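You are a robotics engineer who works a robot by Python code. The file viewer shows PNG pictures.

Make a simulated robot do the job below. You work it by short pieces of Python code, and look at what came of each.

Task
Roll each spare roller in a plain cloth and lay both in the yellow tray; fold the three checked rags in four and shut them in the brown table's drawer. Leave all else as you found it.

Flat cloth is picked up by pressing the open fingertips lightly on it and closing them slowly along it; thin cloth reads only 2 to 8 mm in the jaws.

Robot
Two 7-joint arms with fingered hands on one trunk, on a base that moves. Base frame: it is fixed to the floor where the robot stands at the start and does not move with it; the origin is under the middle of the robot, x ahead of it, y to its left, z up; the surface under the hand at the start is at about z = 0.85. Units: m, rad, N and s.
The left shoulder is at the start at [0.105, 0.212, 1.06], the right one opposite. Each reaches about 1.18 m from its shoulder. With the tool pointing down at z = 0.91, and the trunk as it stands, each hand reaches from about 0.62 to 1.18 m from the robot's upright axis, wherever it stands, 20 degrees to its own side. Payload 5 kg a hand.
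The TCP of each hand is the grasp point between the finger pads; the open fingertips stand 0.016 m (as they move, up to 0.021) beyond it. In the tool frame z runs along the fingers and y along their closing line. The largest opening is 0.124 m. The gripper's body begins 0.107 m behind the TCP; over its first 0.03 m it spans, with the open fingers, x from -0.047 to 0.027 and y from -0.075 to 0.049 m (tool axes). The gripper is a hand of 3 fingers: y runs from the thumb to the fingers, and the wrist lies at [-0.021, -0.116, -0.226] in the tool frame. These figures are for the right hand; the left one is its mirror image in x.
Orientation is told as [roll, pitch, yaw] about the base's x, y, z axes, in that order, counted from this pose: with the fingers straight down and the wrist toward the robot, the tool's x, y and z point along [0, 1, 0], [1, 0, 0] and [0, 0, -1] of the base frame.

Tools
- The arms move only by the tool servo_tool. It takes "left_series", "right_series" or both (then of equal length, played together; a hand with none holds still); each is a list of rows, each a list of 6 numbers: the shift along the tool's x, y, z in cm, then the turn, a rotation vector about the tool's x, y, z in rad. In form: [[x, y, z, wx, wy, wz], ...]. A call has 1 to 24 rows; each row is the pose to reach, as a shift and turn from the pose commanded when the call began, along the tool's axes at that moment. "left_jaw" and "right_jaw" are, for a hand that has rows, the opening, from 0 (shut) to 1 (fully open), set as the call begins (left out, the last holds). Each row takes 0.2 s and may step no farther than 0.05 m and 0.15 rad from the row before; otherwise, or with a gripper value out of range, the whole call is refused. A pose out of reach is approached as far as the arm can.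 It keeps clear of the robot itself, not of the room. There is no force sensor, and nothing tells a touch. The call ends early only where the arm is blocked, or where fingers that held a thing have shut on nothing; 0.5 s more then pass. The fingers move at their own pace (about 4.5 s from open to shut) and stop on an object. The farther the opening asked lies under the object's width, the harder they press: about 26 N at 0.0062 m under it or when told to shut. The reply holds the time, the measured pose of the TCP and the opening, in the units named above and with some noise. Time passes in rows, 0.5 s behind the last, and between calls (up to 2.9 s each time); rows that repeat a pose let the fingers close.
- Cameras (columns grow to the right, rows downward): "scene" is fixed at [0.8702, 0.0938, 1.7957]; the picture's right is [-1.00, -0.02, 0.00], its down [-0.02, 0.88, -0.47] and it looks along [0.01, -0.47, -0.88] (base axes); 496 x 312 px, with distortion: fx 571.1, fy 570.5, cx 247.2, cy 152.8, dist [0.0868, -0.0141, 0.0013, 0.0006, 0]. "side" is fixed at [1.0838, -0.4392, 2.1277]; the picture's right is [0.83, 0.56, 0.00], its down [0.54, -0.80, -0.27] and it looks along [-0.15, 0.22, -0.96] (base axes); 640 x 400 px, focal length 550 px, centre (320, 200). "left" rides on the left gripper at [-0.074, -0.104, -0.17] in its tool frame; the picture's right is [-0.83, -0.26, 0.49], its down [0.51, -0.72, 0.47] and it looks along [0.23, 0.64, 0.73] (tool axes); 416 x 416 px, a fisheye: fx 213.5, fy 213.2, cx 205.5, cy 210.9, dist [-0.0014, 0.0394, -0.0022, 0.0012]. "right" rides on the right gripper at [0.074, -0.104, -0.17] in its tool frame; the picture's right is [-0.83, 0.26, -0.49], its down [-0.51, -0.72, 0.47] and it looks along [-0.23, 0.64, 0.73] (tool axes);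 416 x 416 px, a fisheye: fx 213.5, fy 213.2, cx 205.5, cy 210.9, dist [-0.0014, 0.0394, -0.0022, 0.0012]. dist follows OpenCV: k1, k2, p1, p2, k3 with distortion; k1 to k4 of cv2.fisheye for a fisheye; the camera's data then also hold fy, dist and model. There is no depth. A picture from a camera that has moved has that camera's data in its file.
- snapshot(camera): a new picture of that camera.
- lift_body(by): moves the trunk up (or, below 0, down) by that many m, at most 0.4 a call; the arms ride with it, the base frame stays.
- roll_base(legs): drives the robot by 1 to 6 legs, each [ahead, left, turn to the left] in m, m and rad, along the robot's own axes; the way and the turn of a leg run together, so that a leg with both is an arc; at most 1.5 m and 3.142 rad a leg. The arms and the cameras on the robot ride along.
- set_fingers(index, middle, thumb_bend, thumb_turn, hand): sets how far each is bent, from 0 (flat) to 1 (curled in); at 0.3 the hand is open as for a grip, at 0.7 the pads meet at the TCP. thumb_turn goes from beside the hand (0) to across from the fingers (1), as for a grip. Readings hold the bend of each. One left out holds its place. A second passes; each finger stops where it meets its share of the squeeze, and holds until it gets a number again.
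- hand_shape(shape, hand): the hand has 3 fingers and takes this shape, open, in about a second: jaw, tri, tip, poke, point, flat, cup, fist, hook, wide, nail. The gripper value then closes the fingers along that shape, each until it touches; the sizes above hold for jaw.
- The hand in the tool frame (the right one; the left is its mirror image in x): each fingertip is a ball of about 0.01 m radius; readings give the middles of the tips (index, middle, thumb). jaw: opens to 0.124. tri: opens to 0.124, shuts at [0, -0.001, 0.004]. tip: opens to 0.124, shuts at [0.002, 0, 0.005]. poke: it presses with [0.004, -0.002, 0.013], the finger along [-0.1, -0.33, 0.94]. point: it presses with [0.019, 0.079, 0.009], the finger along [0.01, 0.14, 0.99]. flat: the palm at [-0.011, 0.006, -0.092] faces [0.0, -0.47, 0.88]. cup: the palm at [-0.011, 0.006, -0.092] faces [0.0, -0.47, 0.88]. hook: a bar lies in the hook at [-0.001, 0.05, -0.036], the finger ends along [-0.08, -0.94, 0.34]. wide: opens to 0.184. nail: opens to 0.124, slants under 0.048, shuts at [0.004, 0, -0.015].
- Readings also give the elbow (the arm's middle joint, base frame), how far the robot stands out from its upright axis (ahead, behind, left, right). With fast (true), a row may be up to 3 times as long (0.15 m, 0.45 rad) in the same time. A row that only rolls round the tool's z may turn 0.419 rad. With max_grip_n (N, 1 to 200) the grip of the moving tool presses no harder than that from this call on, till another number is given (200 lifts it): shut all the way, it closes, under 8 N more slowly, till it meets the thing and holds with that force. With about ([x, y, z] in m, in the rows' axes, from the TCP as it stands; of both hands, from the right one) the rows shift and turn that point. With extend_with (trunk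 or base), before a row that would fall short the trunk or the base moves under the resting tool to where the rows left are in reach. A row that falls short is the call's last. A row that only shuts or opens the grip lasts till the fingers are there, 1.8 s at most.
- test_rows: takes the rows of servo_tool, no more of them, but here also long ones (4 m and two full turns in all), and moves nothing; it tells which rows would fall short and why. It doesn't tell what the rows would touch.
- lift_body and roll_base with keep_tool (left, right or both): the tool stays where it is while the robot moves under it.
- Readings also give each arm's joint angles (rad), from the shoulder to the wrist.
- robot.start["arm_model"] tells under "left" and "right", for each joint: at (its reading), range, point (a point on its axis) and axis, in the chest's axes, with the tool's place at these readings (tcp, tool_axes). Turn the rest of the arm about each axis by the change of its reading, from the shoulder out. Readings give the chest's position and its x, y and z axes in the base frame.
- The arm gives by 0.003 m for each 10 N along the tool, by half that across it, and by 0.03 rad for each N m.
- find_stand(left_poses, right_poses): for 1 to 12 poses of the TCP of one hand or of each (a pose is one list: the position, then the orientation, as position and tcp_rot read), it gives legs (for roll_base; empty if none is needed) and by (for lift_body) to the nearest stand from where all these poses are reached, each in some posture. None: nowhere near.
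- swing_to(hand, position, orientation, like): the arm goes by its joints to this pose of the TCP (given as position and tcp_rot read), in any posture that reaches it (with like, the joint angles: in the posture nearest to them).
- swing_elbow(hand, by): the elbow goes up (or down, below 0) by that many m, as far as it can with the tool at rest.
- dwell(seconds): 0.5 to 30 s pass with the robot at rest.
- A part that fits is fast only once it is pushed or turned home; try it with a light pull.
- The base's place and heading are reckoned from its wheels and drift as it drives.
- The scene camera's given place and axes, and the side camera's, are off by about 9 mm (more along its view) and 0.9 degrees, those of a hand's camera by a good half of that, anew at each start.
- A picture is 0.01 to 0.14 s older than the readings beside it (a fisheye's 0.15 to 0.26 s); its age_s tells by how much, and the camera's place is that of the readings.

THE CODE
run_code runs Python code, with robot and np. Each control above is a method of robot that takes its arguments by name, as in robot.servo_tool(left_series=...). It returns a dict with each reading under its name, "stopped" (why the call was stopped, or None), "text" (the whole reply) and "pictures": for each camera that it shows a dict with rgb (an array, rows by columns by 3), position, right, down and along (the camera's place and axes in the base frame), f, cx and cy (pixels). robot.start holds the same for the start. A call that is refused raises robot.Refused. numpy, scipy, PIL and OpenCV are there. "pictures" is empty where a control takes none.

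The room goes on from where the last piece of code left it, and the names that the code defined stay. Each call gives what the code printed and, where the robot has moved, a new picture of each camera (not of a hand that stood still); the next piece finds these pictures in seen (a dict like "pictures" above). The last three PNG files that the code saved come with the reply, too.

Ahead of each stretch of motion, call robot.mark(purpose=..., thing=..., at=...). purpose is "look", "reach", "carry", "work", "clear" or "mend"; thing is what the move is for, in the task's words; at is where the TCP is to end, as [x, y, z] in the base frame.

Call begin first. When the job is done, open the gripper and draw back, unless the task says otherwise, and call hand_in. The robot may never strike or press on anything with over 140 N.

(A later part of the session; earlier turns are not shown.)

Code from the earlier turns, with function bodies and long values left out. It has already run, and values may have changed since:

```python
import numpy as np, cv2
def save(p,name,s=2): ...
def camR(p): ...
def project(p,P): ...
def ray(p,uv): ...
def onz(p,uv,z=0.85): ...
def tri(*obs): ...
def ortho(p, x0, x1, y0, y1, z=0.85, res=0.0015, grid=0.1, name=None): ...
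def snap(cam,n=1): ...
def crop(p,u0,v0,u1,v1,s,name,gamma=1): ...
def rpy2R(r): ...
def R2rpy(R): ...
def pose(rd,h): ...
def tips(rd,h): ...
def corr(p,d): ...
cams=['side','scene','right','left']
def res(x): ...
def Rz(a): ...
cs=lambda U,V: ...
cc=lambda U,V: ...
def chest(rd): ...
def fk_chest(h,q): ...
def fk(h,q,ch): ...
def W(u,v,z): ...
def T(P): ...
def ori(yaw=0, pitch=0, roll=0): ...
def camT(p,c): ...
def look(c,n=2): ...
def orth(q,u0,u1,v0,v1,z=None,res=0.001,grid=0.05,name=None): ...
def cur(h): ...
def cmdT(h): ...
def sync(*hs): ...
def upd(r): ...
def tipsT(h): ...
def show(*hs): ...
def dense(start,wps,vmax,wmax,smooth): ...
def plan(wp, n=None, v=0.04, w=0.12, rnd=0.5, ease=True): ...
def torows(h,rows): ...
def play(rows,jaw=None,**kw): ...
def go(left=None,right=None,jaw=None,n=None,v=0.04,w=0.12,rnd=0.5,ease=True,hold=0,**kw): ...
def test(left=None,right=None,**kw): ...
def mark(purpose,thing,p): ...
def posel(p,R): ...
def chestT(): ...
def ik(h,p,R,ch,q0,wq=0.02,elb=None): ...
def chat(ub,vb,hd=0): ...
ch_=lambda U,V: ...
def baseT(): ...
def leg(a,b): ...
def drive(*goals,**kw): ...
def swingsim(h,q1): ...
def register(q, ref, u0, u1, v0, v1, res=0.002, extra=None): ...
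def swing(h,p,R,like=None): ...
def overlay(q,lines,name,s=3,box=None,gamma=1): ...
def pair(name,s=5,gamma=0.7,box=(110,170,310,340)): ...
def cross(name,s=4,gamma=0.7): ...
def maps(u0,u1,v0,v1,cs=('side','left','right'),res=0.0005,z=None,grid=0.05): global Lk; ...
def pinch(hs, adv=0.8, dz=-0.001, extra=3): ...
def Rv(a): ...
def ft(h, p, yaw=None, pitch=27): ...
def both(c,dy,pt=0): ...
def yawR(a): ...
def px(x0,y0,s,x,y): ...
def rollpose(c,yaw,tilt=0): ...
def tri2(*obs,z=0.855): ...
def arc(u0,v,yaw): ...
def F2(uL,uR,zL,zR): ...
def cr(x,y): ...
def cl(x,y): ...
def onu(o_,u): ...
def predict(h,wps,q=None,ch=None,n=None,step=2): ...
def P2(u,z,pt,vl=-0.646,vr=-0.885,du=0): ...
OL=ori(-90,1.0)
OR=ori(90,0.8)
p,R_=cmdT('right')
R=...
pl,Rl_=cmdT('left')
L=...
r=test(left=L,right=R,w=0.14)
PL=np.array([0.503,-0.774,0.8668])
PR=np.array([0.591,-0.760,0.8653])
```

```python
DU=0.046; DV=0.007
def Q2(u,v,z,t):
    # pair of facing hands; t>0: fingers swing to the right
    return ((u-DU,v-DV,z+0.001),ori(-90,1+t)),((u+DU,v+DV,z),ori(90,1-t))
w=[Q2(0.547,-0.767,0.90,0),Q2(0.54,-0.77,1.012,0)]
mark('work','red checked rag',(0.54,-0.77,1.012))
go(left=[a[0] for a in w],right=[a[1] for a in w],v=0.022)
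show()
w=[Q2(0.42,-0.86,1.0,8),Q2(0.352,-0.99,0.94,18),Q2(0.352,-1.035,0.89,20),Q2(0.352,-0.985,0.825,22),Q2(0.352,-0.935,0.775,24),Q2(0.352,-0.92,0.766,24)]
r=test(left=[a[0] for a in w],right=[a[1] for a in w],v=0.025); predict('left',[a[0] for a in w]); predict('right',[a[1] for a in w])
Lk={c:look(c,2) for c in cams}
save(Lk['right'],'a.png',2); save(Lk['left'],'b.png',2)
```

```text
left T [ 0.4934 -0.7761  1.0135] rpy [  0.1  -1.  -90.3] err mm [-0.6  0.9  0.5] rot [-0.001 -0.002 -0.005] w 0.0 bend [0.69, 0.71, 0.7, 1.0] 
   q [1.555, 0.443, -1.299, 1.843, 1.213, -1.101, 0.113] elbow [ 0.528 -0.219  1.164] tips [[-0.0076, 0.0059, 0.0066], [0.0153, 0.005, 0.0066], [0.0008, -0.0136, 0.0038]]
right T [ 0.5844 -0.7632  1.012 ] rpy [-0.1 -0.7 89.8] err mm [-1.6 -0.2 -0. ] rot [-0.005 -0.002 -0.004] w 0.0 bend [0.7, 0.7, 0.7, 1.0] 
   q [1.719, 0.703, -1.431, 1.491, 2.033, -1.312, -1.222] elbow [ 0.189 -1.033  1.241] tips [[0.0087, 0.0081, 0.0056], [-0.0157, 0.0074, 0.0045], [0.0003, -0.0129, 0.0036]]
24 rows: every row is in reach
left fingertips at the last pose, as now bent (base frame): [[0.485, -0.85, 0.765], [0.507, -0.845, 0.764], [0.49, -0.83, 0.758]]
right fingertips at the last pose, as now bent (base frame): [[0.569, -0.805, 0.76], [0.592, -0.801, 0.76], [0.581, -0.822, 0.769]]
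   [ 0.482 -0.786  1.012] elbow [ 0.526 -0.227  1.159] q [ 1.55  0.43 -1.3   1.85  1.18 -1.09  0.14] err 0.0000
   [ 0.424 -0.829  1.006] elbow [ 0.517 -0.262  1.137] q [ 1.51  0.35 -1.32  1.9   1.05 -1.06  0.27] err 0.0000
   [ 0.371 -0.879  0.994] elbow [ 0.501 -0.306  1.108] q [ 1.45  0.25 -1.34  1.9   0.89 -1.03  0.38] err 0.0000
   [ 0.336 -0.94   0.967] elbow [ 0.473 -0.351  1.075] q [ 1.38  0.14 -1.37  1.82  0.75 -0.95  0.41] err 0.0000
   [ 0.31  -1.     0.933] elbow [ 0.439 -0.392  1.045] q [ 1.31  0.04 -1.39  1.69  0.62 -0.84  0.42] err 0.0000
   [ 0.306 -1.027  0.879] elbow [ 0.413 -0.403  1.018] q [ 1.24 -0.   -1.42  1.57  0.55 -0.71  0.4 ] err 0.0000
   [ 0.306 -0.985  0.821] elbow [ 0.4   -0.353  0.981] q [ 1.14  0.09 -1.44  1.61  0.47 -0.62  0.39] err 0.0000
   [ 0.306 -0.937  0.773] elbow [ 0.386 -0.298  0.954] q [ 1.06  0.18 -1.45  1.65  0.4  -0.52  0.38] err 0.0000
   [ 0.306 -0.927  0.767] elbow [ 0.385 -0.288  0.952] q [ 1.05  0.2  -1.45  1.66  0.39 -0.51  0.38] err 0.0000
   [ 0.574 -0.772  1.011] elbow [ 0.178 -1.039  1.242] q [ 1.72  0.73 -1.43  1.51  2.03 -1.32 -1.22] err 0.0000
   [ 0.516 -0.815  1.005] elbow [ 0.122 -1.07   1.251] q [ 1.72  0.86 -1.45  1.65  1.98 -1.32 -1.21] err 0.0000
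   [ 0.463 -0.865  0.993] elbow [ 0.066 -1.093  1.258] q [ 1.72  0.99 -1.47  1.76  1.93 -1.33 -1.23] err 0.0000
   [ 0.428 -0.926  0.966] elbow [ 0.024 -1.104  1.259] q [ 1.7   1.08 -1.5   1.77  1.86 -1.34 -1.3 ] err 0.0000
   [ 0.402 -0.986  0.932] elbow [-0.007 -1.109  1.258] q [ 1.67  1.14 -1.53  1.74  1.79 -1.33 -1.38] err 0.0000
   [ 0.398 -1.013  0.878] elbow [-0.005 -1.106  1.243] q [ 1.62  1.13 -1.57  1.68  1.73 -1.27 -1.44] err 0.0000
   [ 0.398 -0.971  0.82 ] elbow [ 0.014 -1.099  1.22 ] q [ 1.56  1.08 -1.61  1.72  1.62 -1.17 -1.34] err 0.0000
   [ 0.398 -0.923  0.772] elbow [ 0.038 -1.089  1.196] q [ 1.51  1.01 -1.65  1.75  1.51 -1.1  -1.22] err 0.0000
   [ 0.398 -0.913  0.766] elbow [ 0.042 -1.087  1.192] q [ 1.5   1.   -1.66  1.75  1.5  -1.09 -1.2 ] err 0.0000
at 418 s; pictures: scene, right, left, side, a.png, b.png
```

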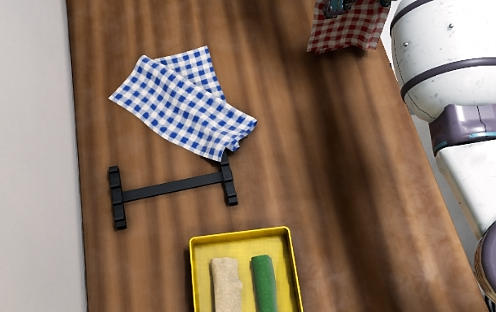

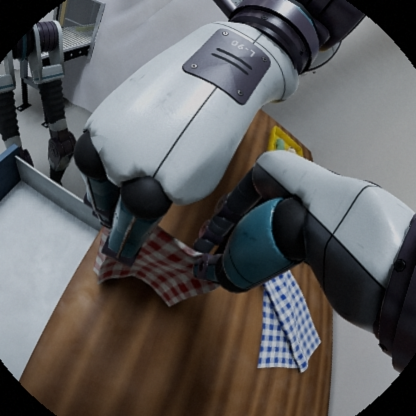

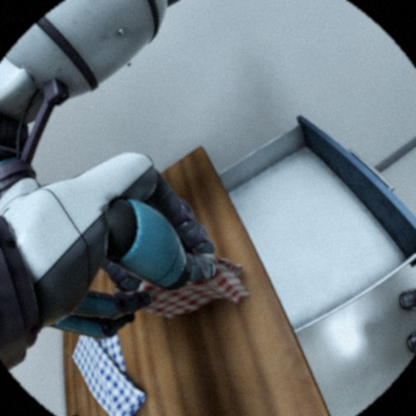

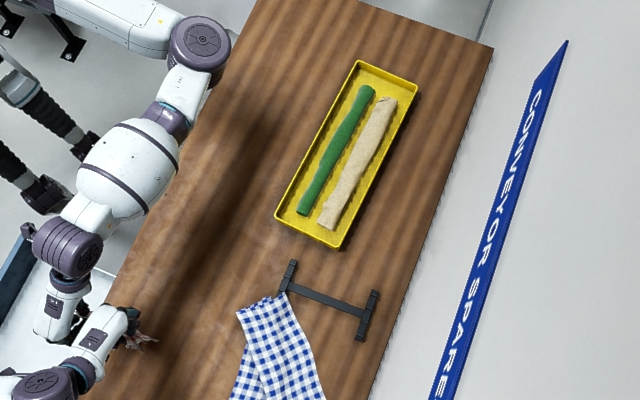

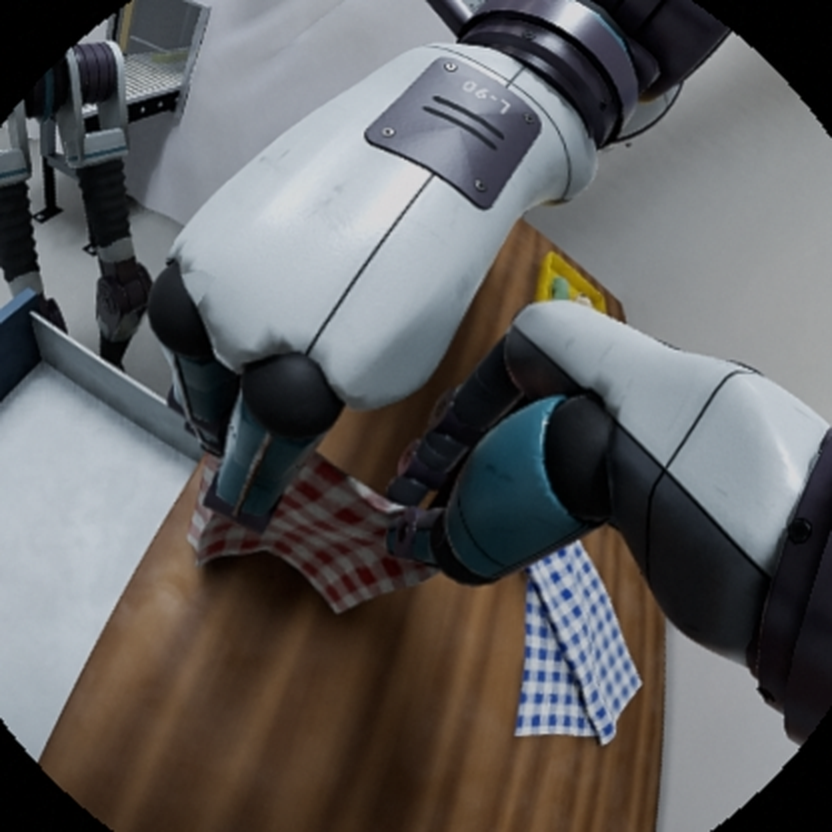

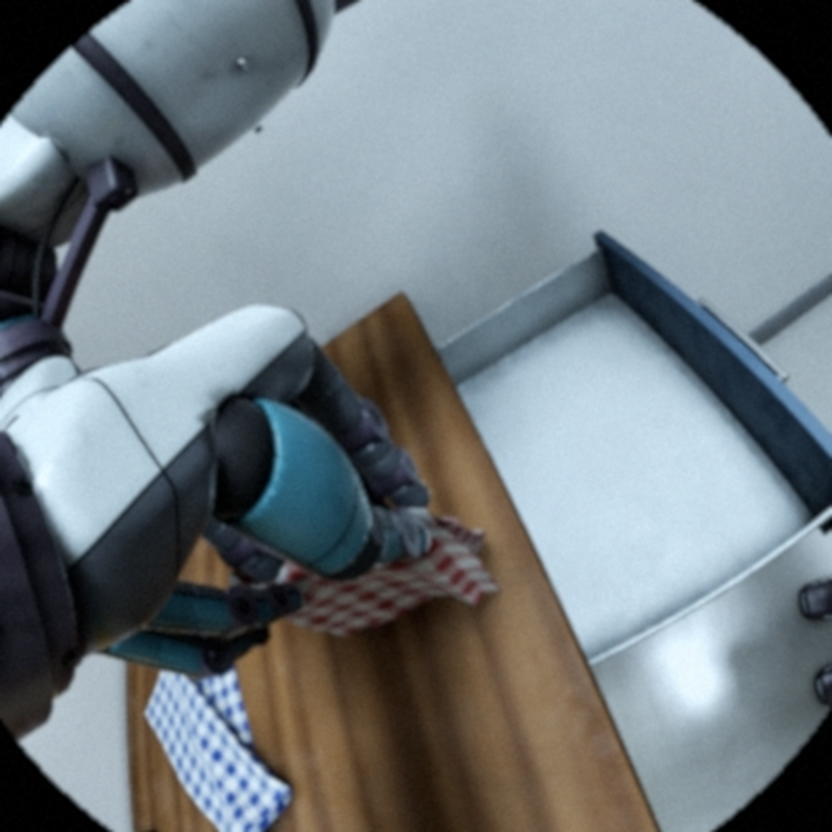

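```python
w=[Q2(0.42,-0.87,1.0,8),Q2(0.352,-1.0,0.955,18),Q2(0.352,-1.047,0.915,21),Q2(0.352,-1.047,0.878,22),Q2(0.352,-1.0,0.835,23),Q2(0.352,-0.93,0.777,24),Q2(0.352,-0.912,0.766,24)]
mark('carry','red checked rag',(0.352,-0.912,0.766))
go(left=[a[0] for a in w],right=[a[1] for a in w],v=0.024,rnd=0.35)
show()
mark('clear','red checked rag',(0.352,-0.87,0.85))
w=Q2(0.352,-0.908,0.766,24); go(left=[w[0]],right=[w[1]],n=4,jaw=0.026)
w=[Q2(0.352,-0.888,0.782,24),Q2(0.352,-0.87,0.85,15)]; go(left=[a[0] for a in w],right=[a[1] for a in w],n=6)
show()
maps(0.15,0.55,-1.15,-0.62,z=0.745,cs=('left','right'),res=0.0005)
```

```text
left T [ 0.3056 -0.9179  0.7672] rpy [  0.1 -24.8 -90.1] err mm [-0.4  1.1  0.2] rot [ 0.003 -0.002 -0.001] w 0.0 bend [0.69, 0.71, 0.7, 1.0] 
   q [1.108, 0.223, -1.524, 1.681, 0.325, -0.497, 0.513] elbow [ 0.406 -0.285  0.971] tips [[-0.0076, 0.0059, 0.0066], [0.015, 0.0052, 0.0053], [0.0008, -0.0136, 0.0038]]
right T [ 0.3973 -0.9051  0.7664] rpy [ 0.1 22.9 90.1] err mm [-0.7 -0.1  0.4] rot [0.001 0.002 0.001] w 0.0 bend [0.7, 0.71, 0.7, 1.0] 
   q [1.497, 0.995, -1.655, 1.765, 1.492, -1.093, -1.183] elbow [ 0.044 -1.086  1.191] tips [[0.0094, 0.0064, 0.0045], [-0.0154, 0.006, 0.0043], [0.0003, -0.0129, 0.0036]]
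left T [ 0.305  -0.876   0.8508] rpy [ -0.1 -16.2 -89.9] err mm [-1.   1.  -0.2] rot [-0.004  0.002  0.002] w 0.0274 bend [0.62, 0.62, 0.62, 1.0] 
   q [1.274, 0.274, -1.534, 1.894, 0.52, -0.778, 0.538] elbow [ 0.459 -0.28   1.031] tips [[-0.0083, 0.0226, 0.0054], [0.0147, 0.0233, 0.004], [0.0011, -0.0246, 0.0033]]
right T [ 0.3973 -0.863   0.8503] rpy [ 0.1 14.1 90.3] err mm [-0.7 -0.   0.3] rot [-0.002  0.002  0.005] w 0.0266 bend [0.62, 0.62, 0.62, 1.0] 
   q [1.552, 1.044, -1.574, 1.862, 1.684, -1.154, -1.199] elbow [ 0.029 -1.095  1.215] tips [[0.0083, 0.0217, 0.0054], [-0.0167, 0.0233, 0.0052], [0.0002, -0.0242, 0.0033]]
at 427 s; pictures: scene, right, left, side, o0.png, o1.png
```

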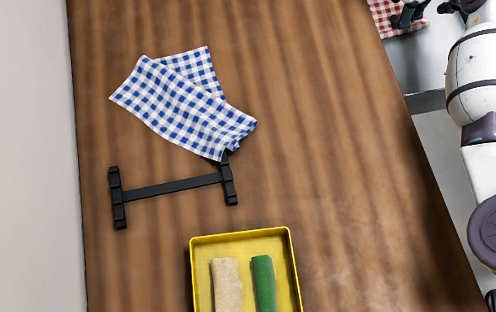

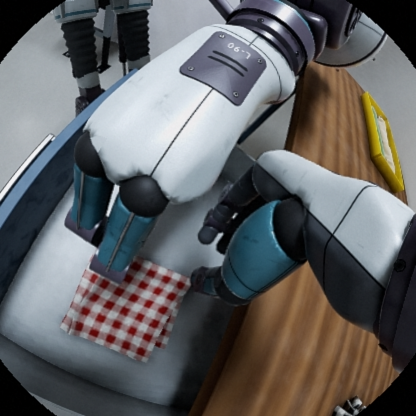

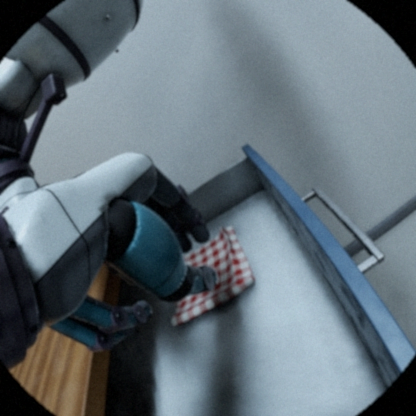

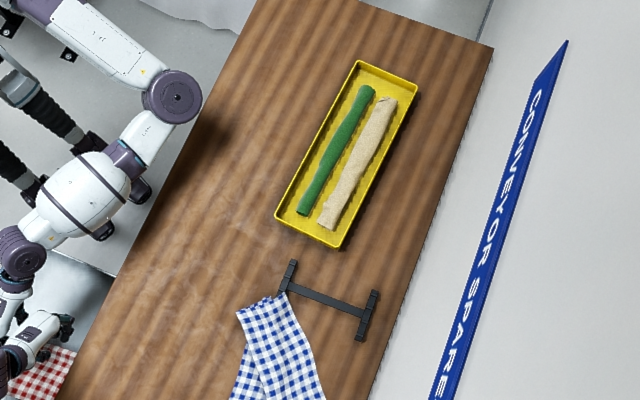

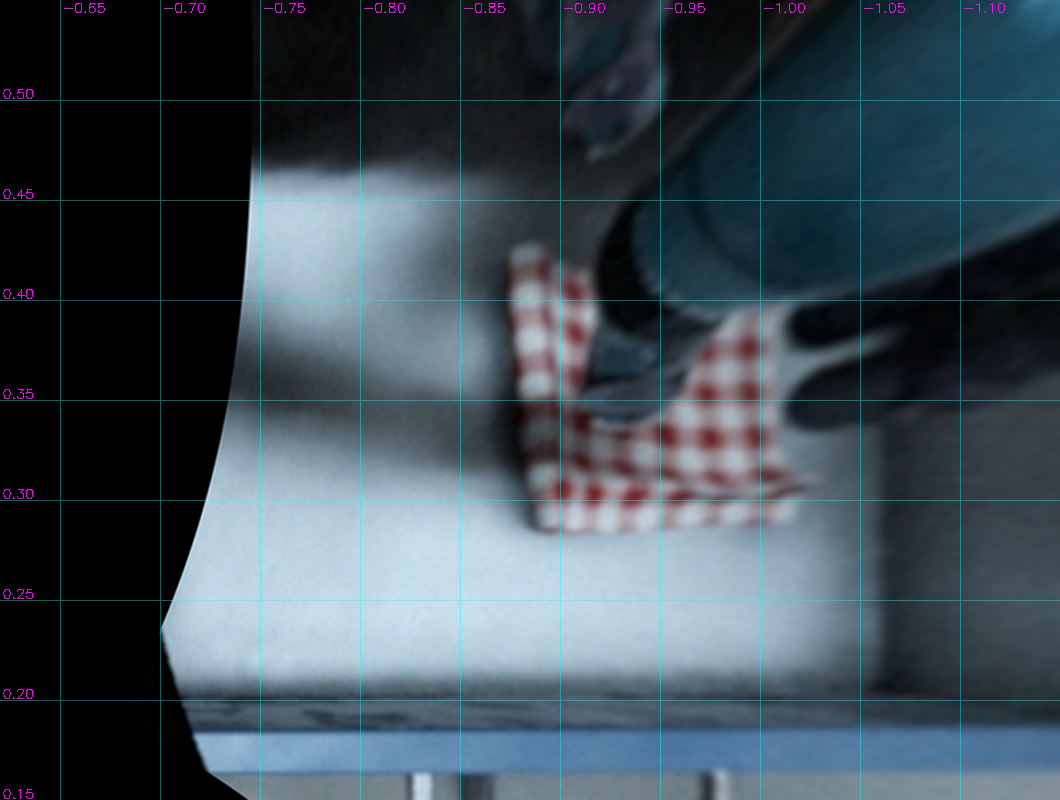

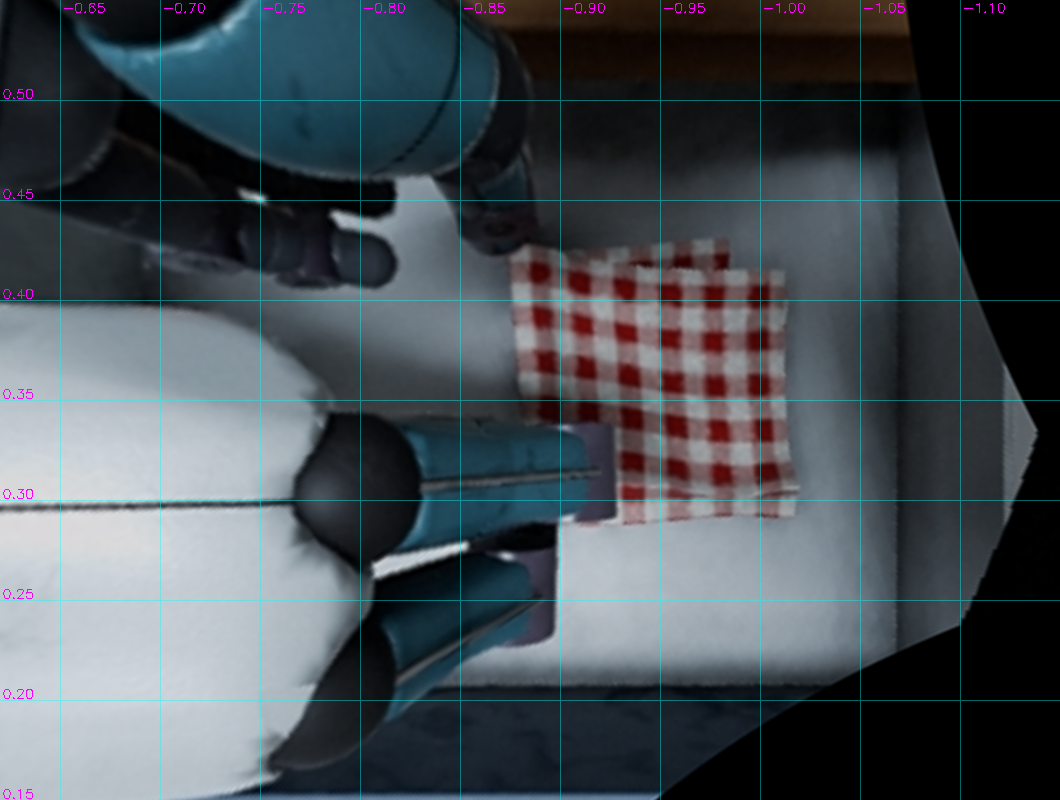

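```python
OR=ori(15,0.8); PR=np.array([0.856,-0.820,0.8655])
L=[((0.315,-0.85,0.93),ori(-90,8)),((0.42,-0.70,0.96),ori(-90,3)),((0.55,-0.60,0.96),ori(-90,1)),((0.60,-0.58,0.95),ori(-90,1))]
R=[((0.41,-0.86,0.935),ori(88,-6)),((0.58,-0.86,0.96),ori(60,0)),((0.78,-0.84,0.945),ori(25,1)),(PR+[0,0,0.035],OR)]
r=test(left=L,right=R,w=0.14)
assert 'fall short' not in r['text']
mark('mend','blue checked rag',PR)
go(left=L,right=R,w=0.14,jaw=0.038)
show()
maps(0.72,1.08,-0.95,-0.52,z=0.855,cs=('right',),res=0.0005)
```

```text
16 rows: every row is in reach
left fingertips at the last pose, as now bent (base frame): [[0.704, -0.465, 0.946], [0.727, -0.46, 0.947], [0.703, -0.417, 0.947]]
right fingertips at the last pose, as now bent (base frame): [[1.023, -0.605, 0.897], [1.035, -0.627, 0.897], [0.986, -0.634, 0.899]]
left T [ 0.5994 -0.58    0.9509] rpy [  0.1  -1.2 -90. ] err mm [-0.6 -0.   0.9] rot [-0.004 -0.002  0.   ] w 0.0382 bend [0.58, 0.58, 0.59, 1.0] 
   q [1.59, 0.846, -1.449, 1.862, 1.503, -0.867, -0.281] elbow [ 0.494 -0.036  1.207] tips [[-0.0086, 0.0297, 0.0051], [0.0146, 0.0294, 0.004], [-0.0001, -0.0308, 0.0024]]
right T [ 0.855  -0.8199  0.9022] rpy [ 0.2 -0.7 15. ] err mm [-1.   0.1  1.7] rot [0.003 0.003 0.001] w 0.0376 bend [0.58, 0.58, 0.57, 1.0] 
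   q [1.702, 0.323, -1.578, 0.817, 1.578, -0.728, -0.161] elbow [ 0.313 -0.903  1.214] tips [[0.0089, 0.028, 0.0049], [-0.0154, 0.0282, 0.0044], [0.0006, -0.0302, 0.0032]]
at 431 s; pictures: scene, right, left, side, o0.png
```

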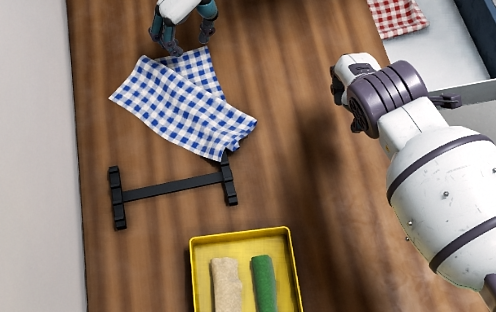

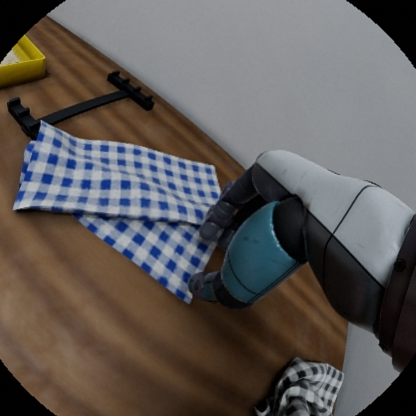

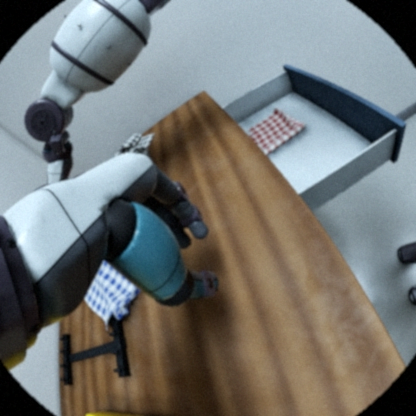

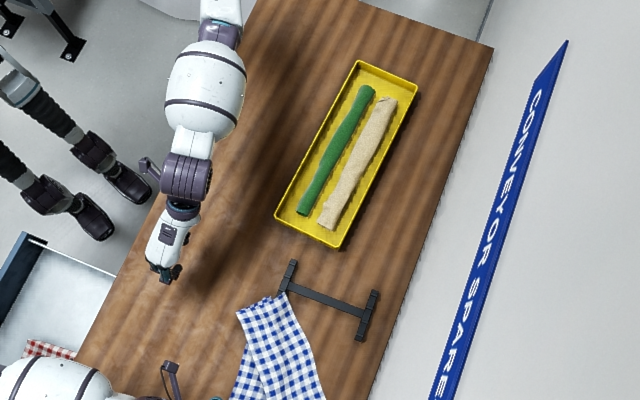

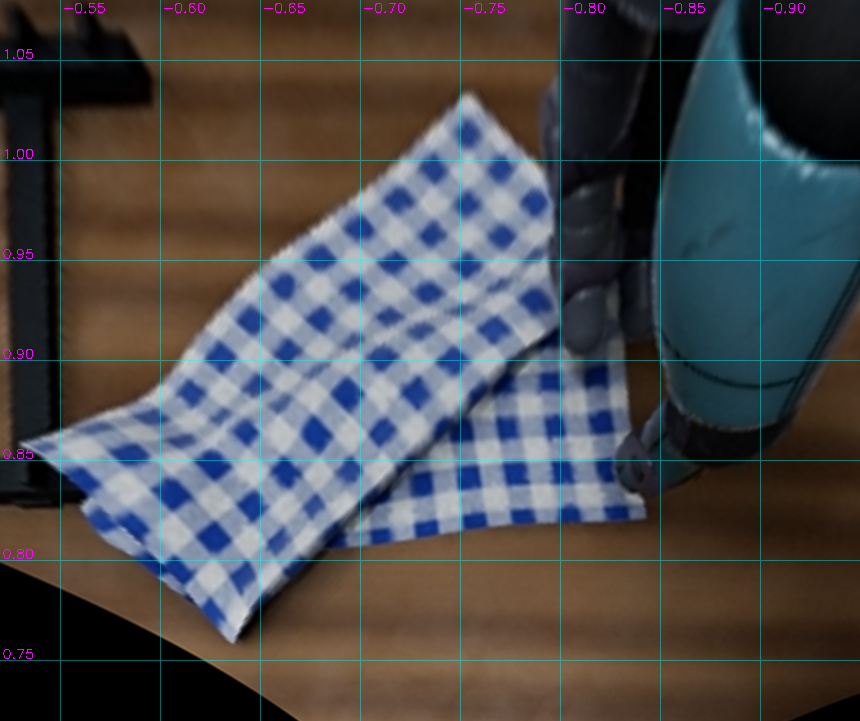

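```python
PR=np.array([0.860,-0.819,0.8658])
go(right=[(PR+[0,0,0.008],OR),(PR,OR)],n=5)
show('right')
go(right=[(PR+[0,0,0.0003],OR)],n=7,ease=False,jaw=0.0,max_grip_n=11)
show('right')
go(right=[((0.845,-0.825,0.885),OR),((0.80,-0.85,0.89),ori(22,3))],n=5)
maps(0.6,1.08,-1.0,-0.52,z=0.855,cs=('scene',),res=0.0005)
```

```text
right T [ 0.8589 -0.8191  0.8693] rpy [ 0.1 -0.7 15. ] err mm [-1.1 -0.1  3.5] rot [0.001 0.002 0.001] w 0.0382 bend [0.58, 0.58, 0.57, 1.0] 
   q [1.656, 0.283, -1.55, 0.735, 1.583, -0.705, -0.225] elbow [ 0.319 -0.885  1.193] tips [[0.0089, 0.028, 0.0049], [-0.0154, 0.0282, 0.0044], [0.0006, -0.0302, 0.0032]]
right T [ 0.8592 -0.819   0.8702] rpy [ 0.1 -0.8 15. ] err mm [-0.8 -0.   4.1] rot [ 0.002  0.    -0.   ] w 0.0 bend [0.7, 0.71, 0.7, 1.0] 
   q [1.658, 0.283, -1.552, 0.737, 1.581, -0.705, -0.222] elbow [ 0.319 -0.886  1.193] tips [[0.0085, 0.0032, 0.0053], [-0.0151, 0.003, 0.0052], [-0.0011, -0.0128, 0.0047]]
at 437 s; pictures: scene, right, side, o0.png
```

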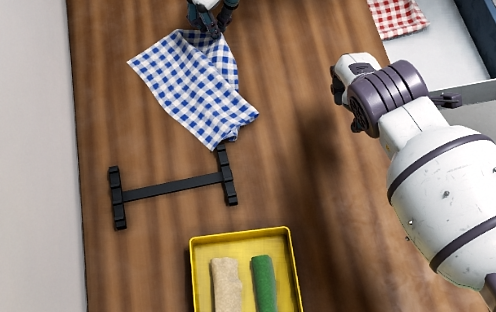

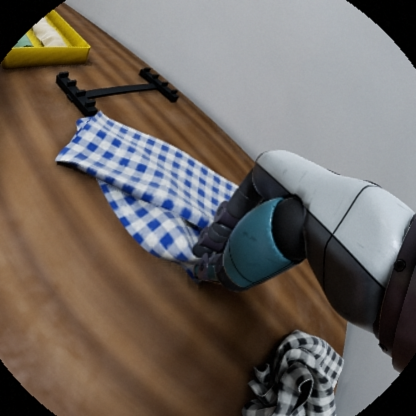

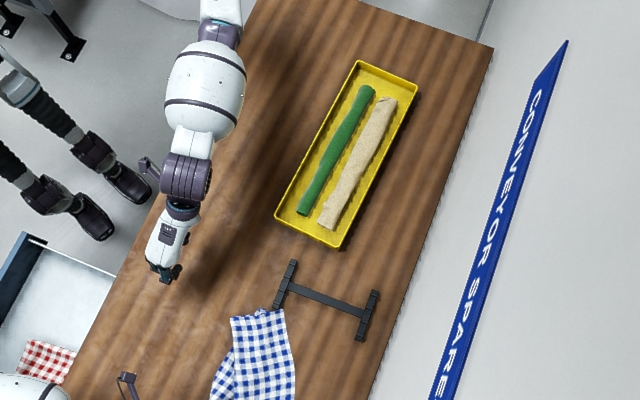

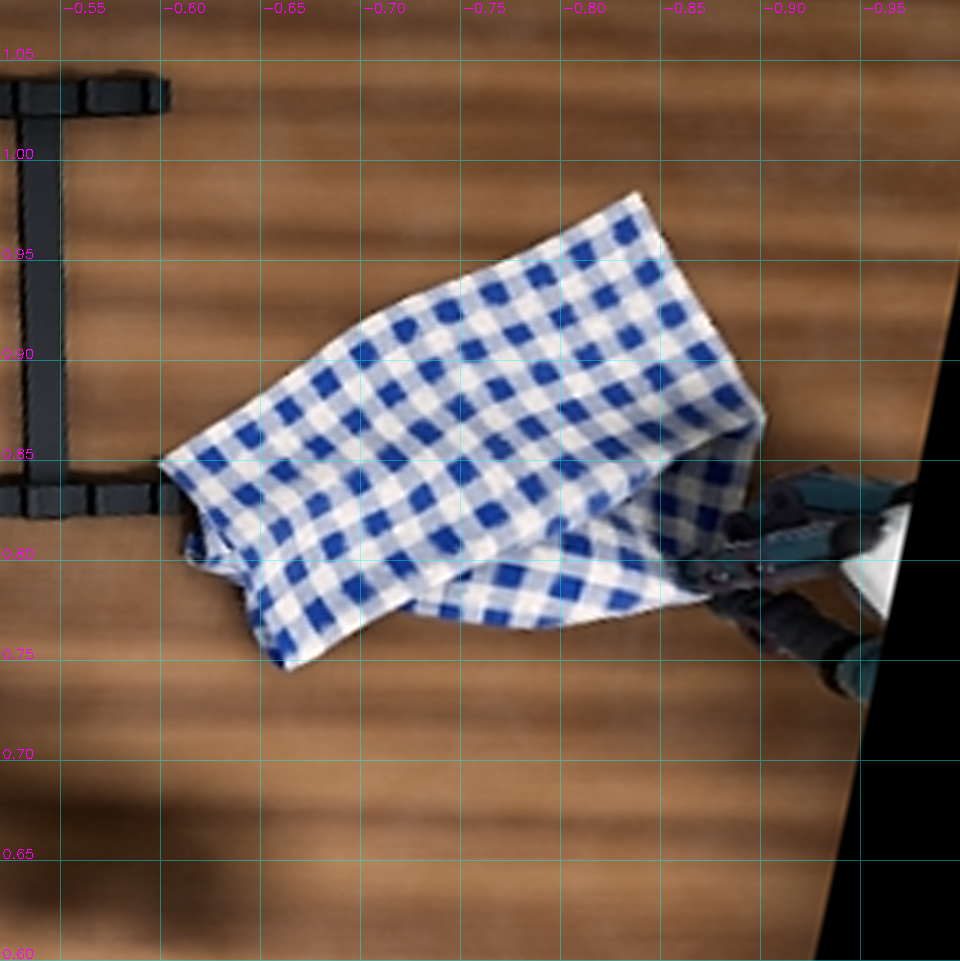

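```python
mark('mend','blue checked rag',(0.56,-0.90,0.885))
go(right=[((0.68,-0.865,0.886),ori(32,4)),((0.56,-0.90,0.885),ori(45,4))],v=0.028)
show('right')
maps(0.48,0.95,-1.02,-0.55,z=0.857,cs=('scene','left','right'),res=0.0005)
```

```text
right T [ 0.5591 -0.9002  0.8856] rpy [ 0.1 -3.8 45. ] err mm [-0.9 -0.2  0.6] rot [-0.001  0.004  0.   ] w 0.0 bend [0.7, 0.71, 0.7, 1.0] 
   q [1.536, 0.977, -1.473, 1.576, 1.843, -0.777, -0.771] elbow [ 0.058 -1.085  1.205] tips [[0.0085, 0.0032, 0.0053], [-0.0148, 0.0024, 0.0053], [-0.0011, -0.0128, 0.0047]]
at 441 s; pictures: scene, right, side, o0.png, o1.png, o2.png
```

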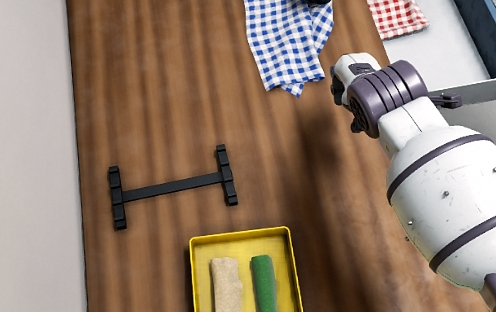

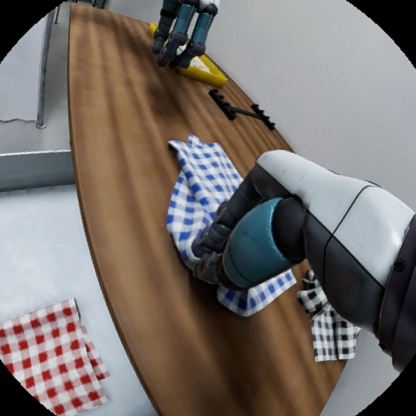

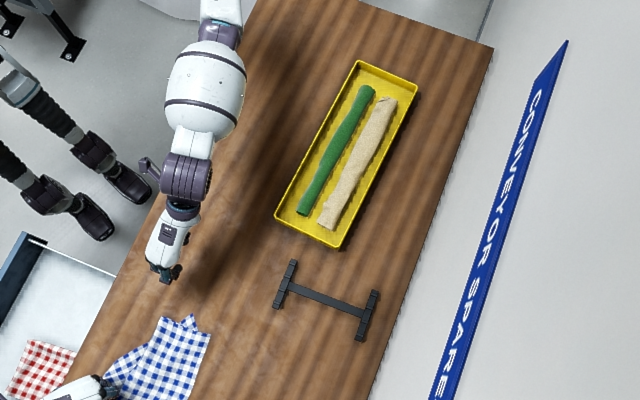

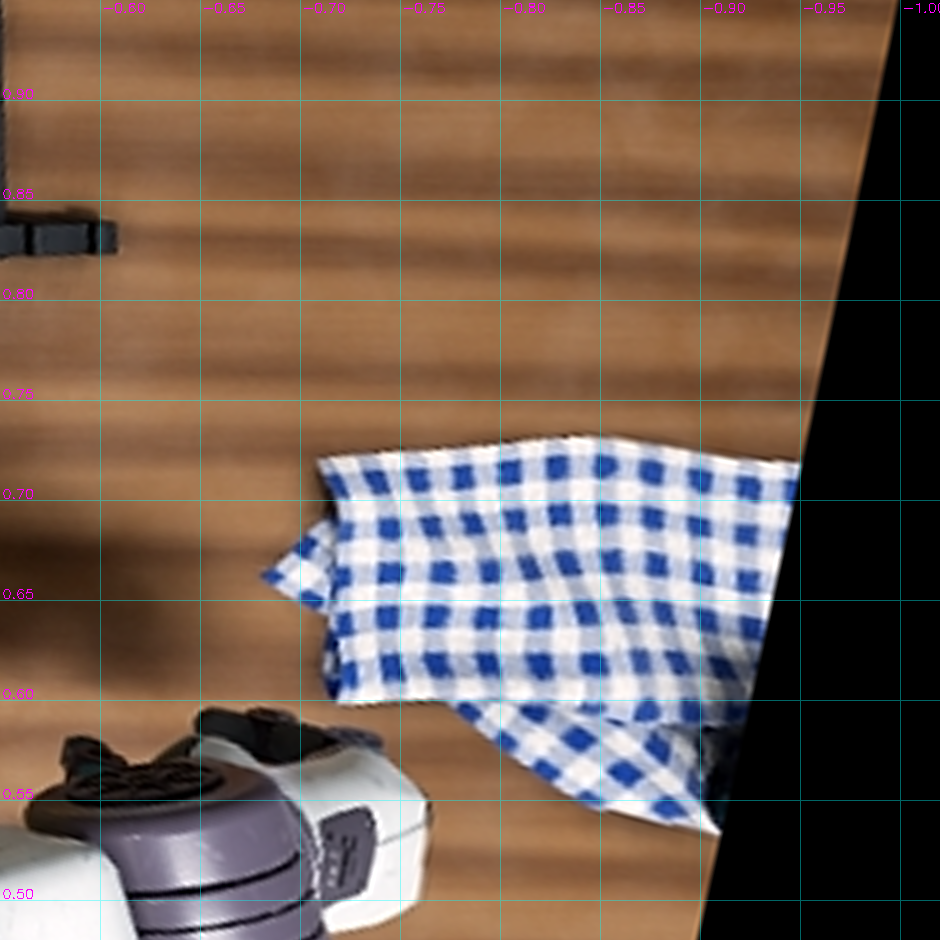

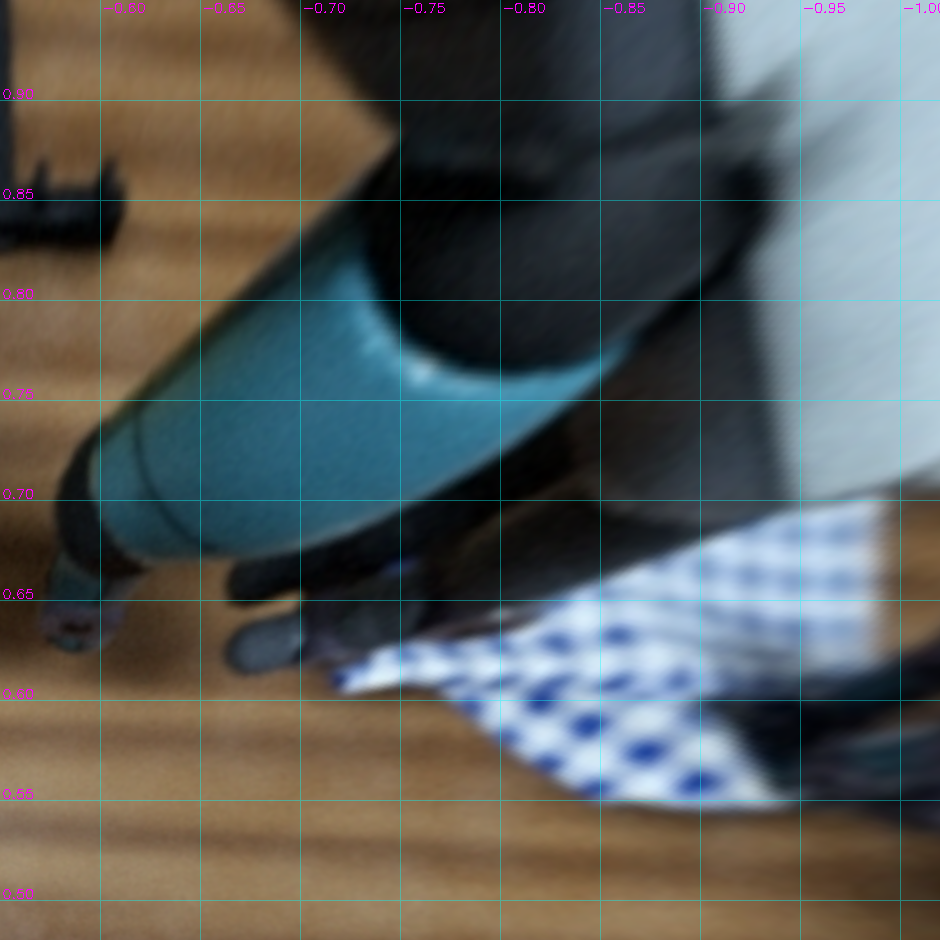

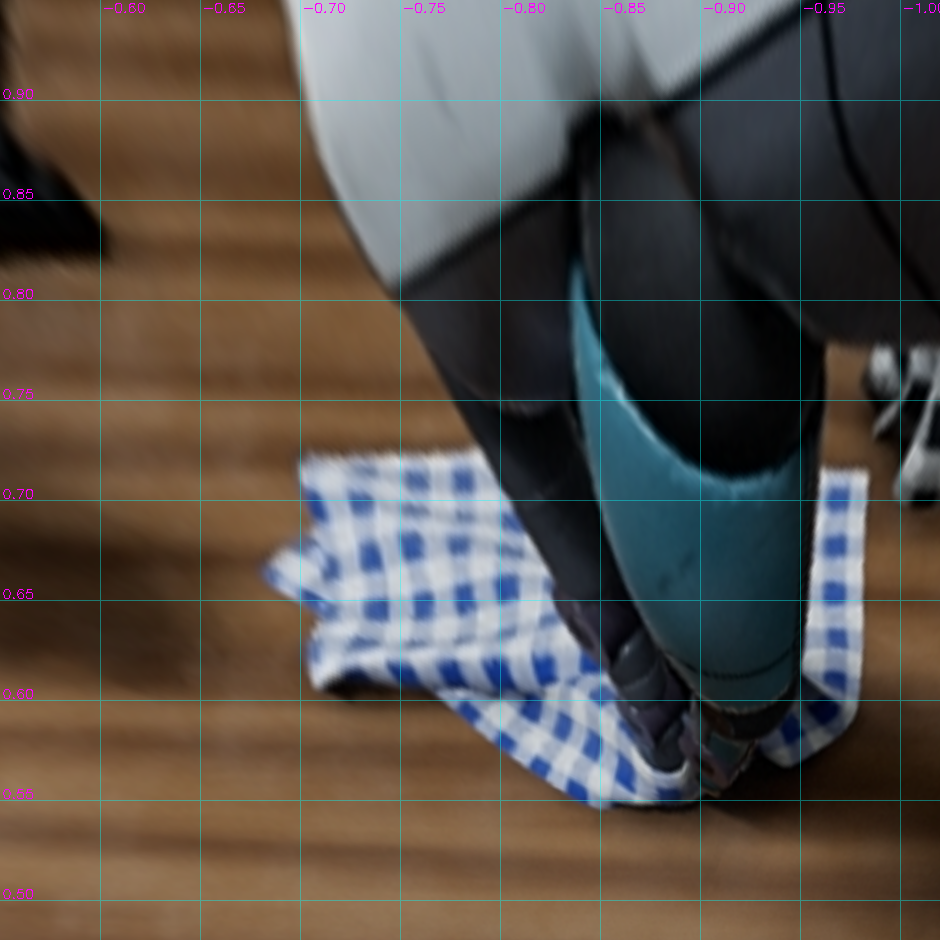

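```python
OL=ori(-88,1.0); OR=ori(87,0.8)
mark('mend','blue checked rag',(0.71,-0.846,0.90))
go(right=[((0.556,-0.902,0.886),ori(45,4))],n=4,jaw=0.04)
L=[((0.63,-0.62,0.945),OL),((0.70,-0.72,0.93),OL),((0.714,-0.748,0.905),OL)]
R=[((0.56,-0.91,0.93),ori(52,3)),((0.68,-0.94,0.935),ori(80,1)),((0.704,-0.944,0.905),OR)]
r=test(left=L,right=R)
assert 'fall short' not in r['text']
go(left=L,right=R,jaw={'left':0.04})
show()
maps(0.5,0.82,-1.05,-0.62,z=0.857,cs=('left','right'),res=0.0004)
crop(Lk['left'],120,180,330,380,5,'o2.png',0.8)
```

```text
8 rows: every row is in reach
left fingertips at the last pose, as now bent (base frame): [[0.853, -0.612, 0.901], [0.875, -0.607, 0.902], [0.846, -0.553, 0.902]]
right fingertips at the last pose, as now bent (base frame): [[0.872, -0.748, 0.902], [0.896, -0.744, 0.902], [0.889, -0.807, 0.902]]
left T [ 0.7129 -0.7477  0.9056] rpy [ -0.1  -1.2 -88.2] err mm [-1.1  0.3  0.6] rot [-0.004  0.002 -0.004] w 0.0409 bend [0.57, 0.57, 0.57, 1.0] 
   q [1.59, 0.417, -1.422, 1.258, 1.574, -0.88, -0.475] elbow [ 0.531 -0.234  1.173] tips [[-0.0078, 0.0298, 0.0061], [0.0151, 0.03, 0.0048], [0.0007, -0.0301, 0.003]]
right T [ 0.7037 -0.9438  0.9058] rpy [-0.1 -0.7 86.8] err mm [-0.3  0.2  0.8] rot [-0.002 -0.002 -0.003] w 0.0392 bend [0.57, 0.57, 0.57, 1.0] 
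   q [1.681, 0.321, -1.396, 0.377, 2.033, -1.58, -1.866] elbow [ 0.313 -0.903  1.21 ] tips [[0.0074, 0.0297, 0.0049], [-0.0168, 0.0301, 0.005], [0.0001, -0.0312, 0.0036]]
at 445 s; pictures: scene, right, left, side, o0.png, o1.png, o2.png
```

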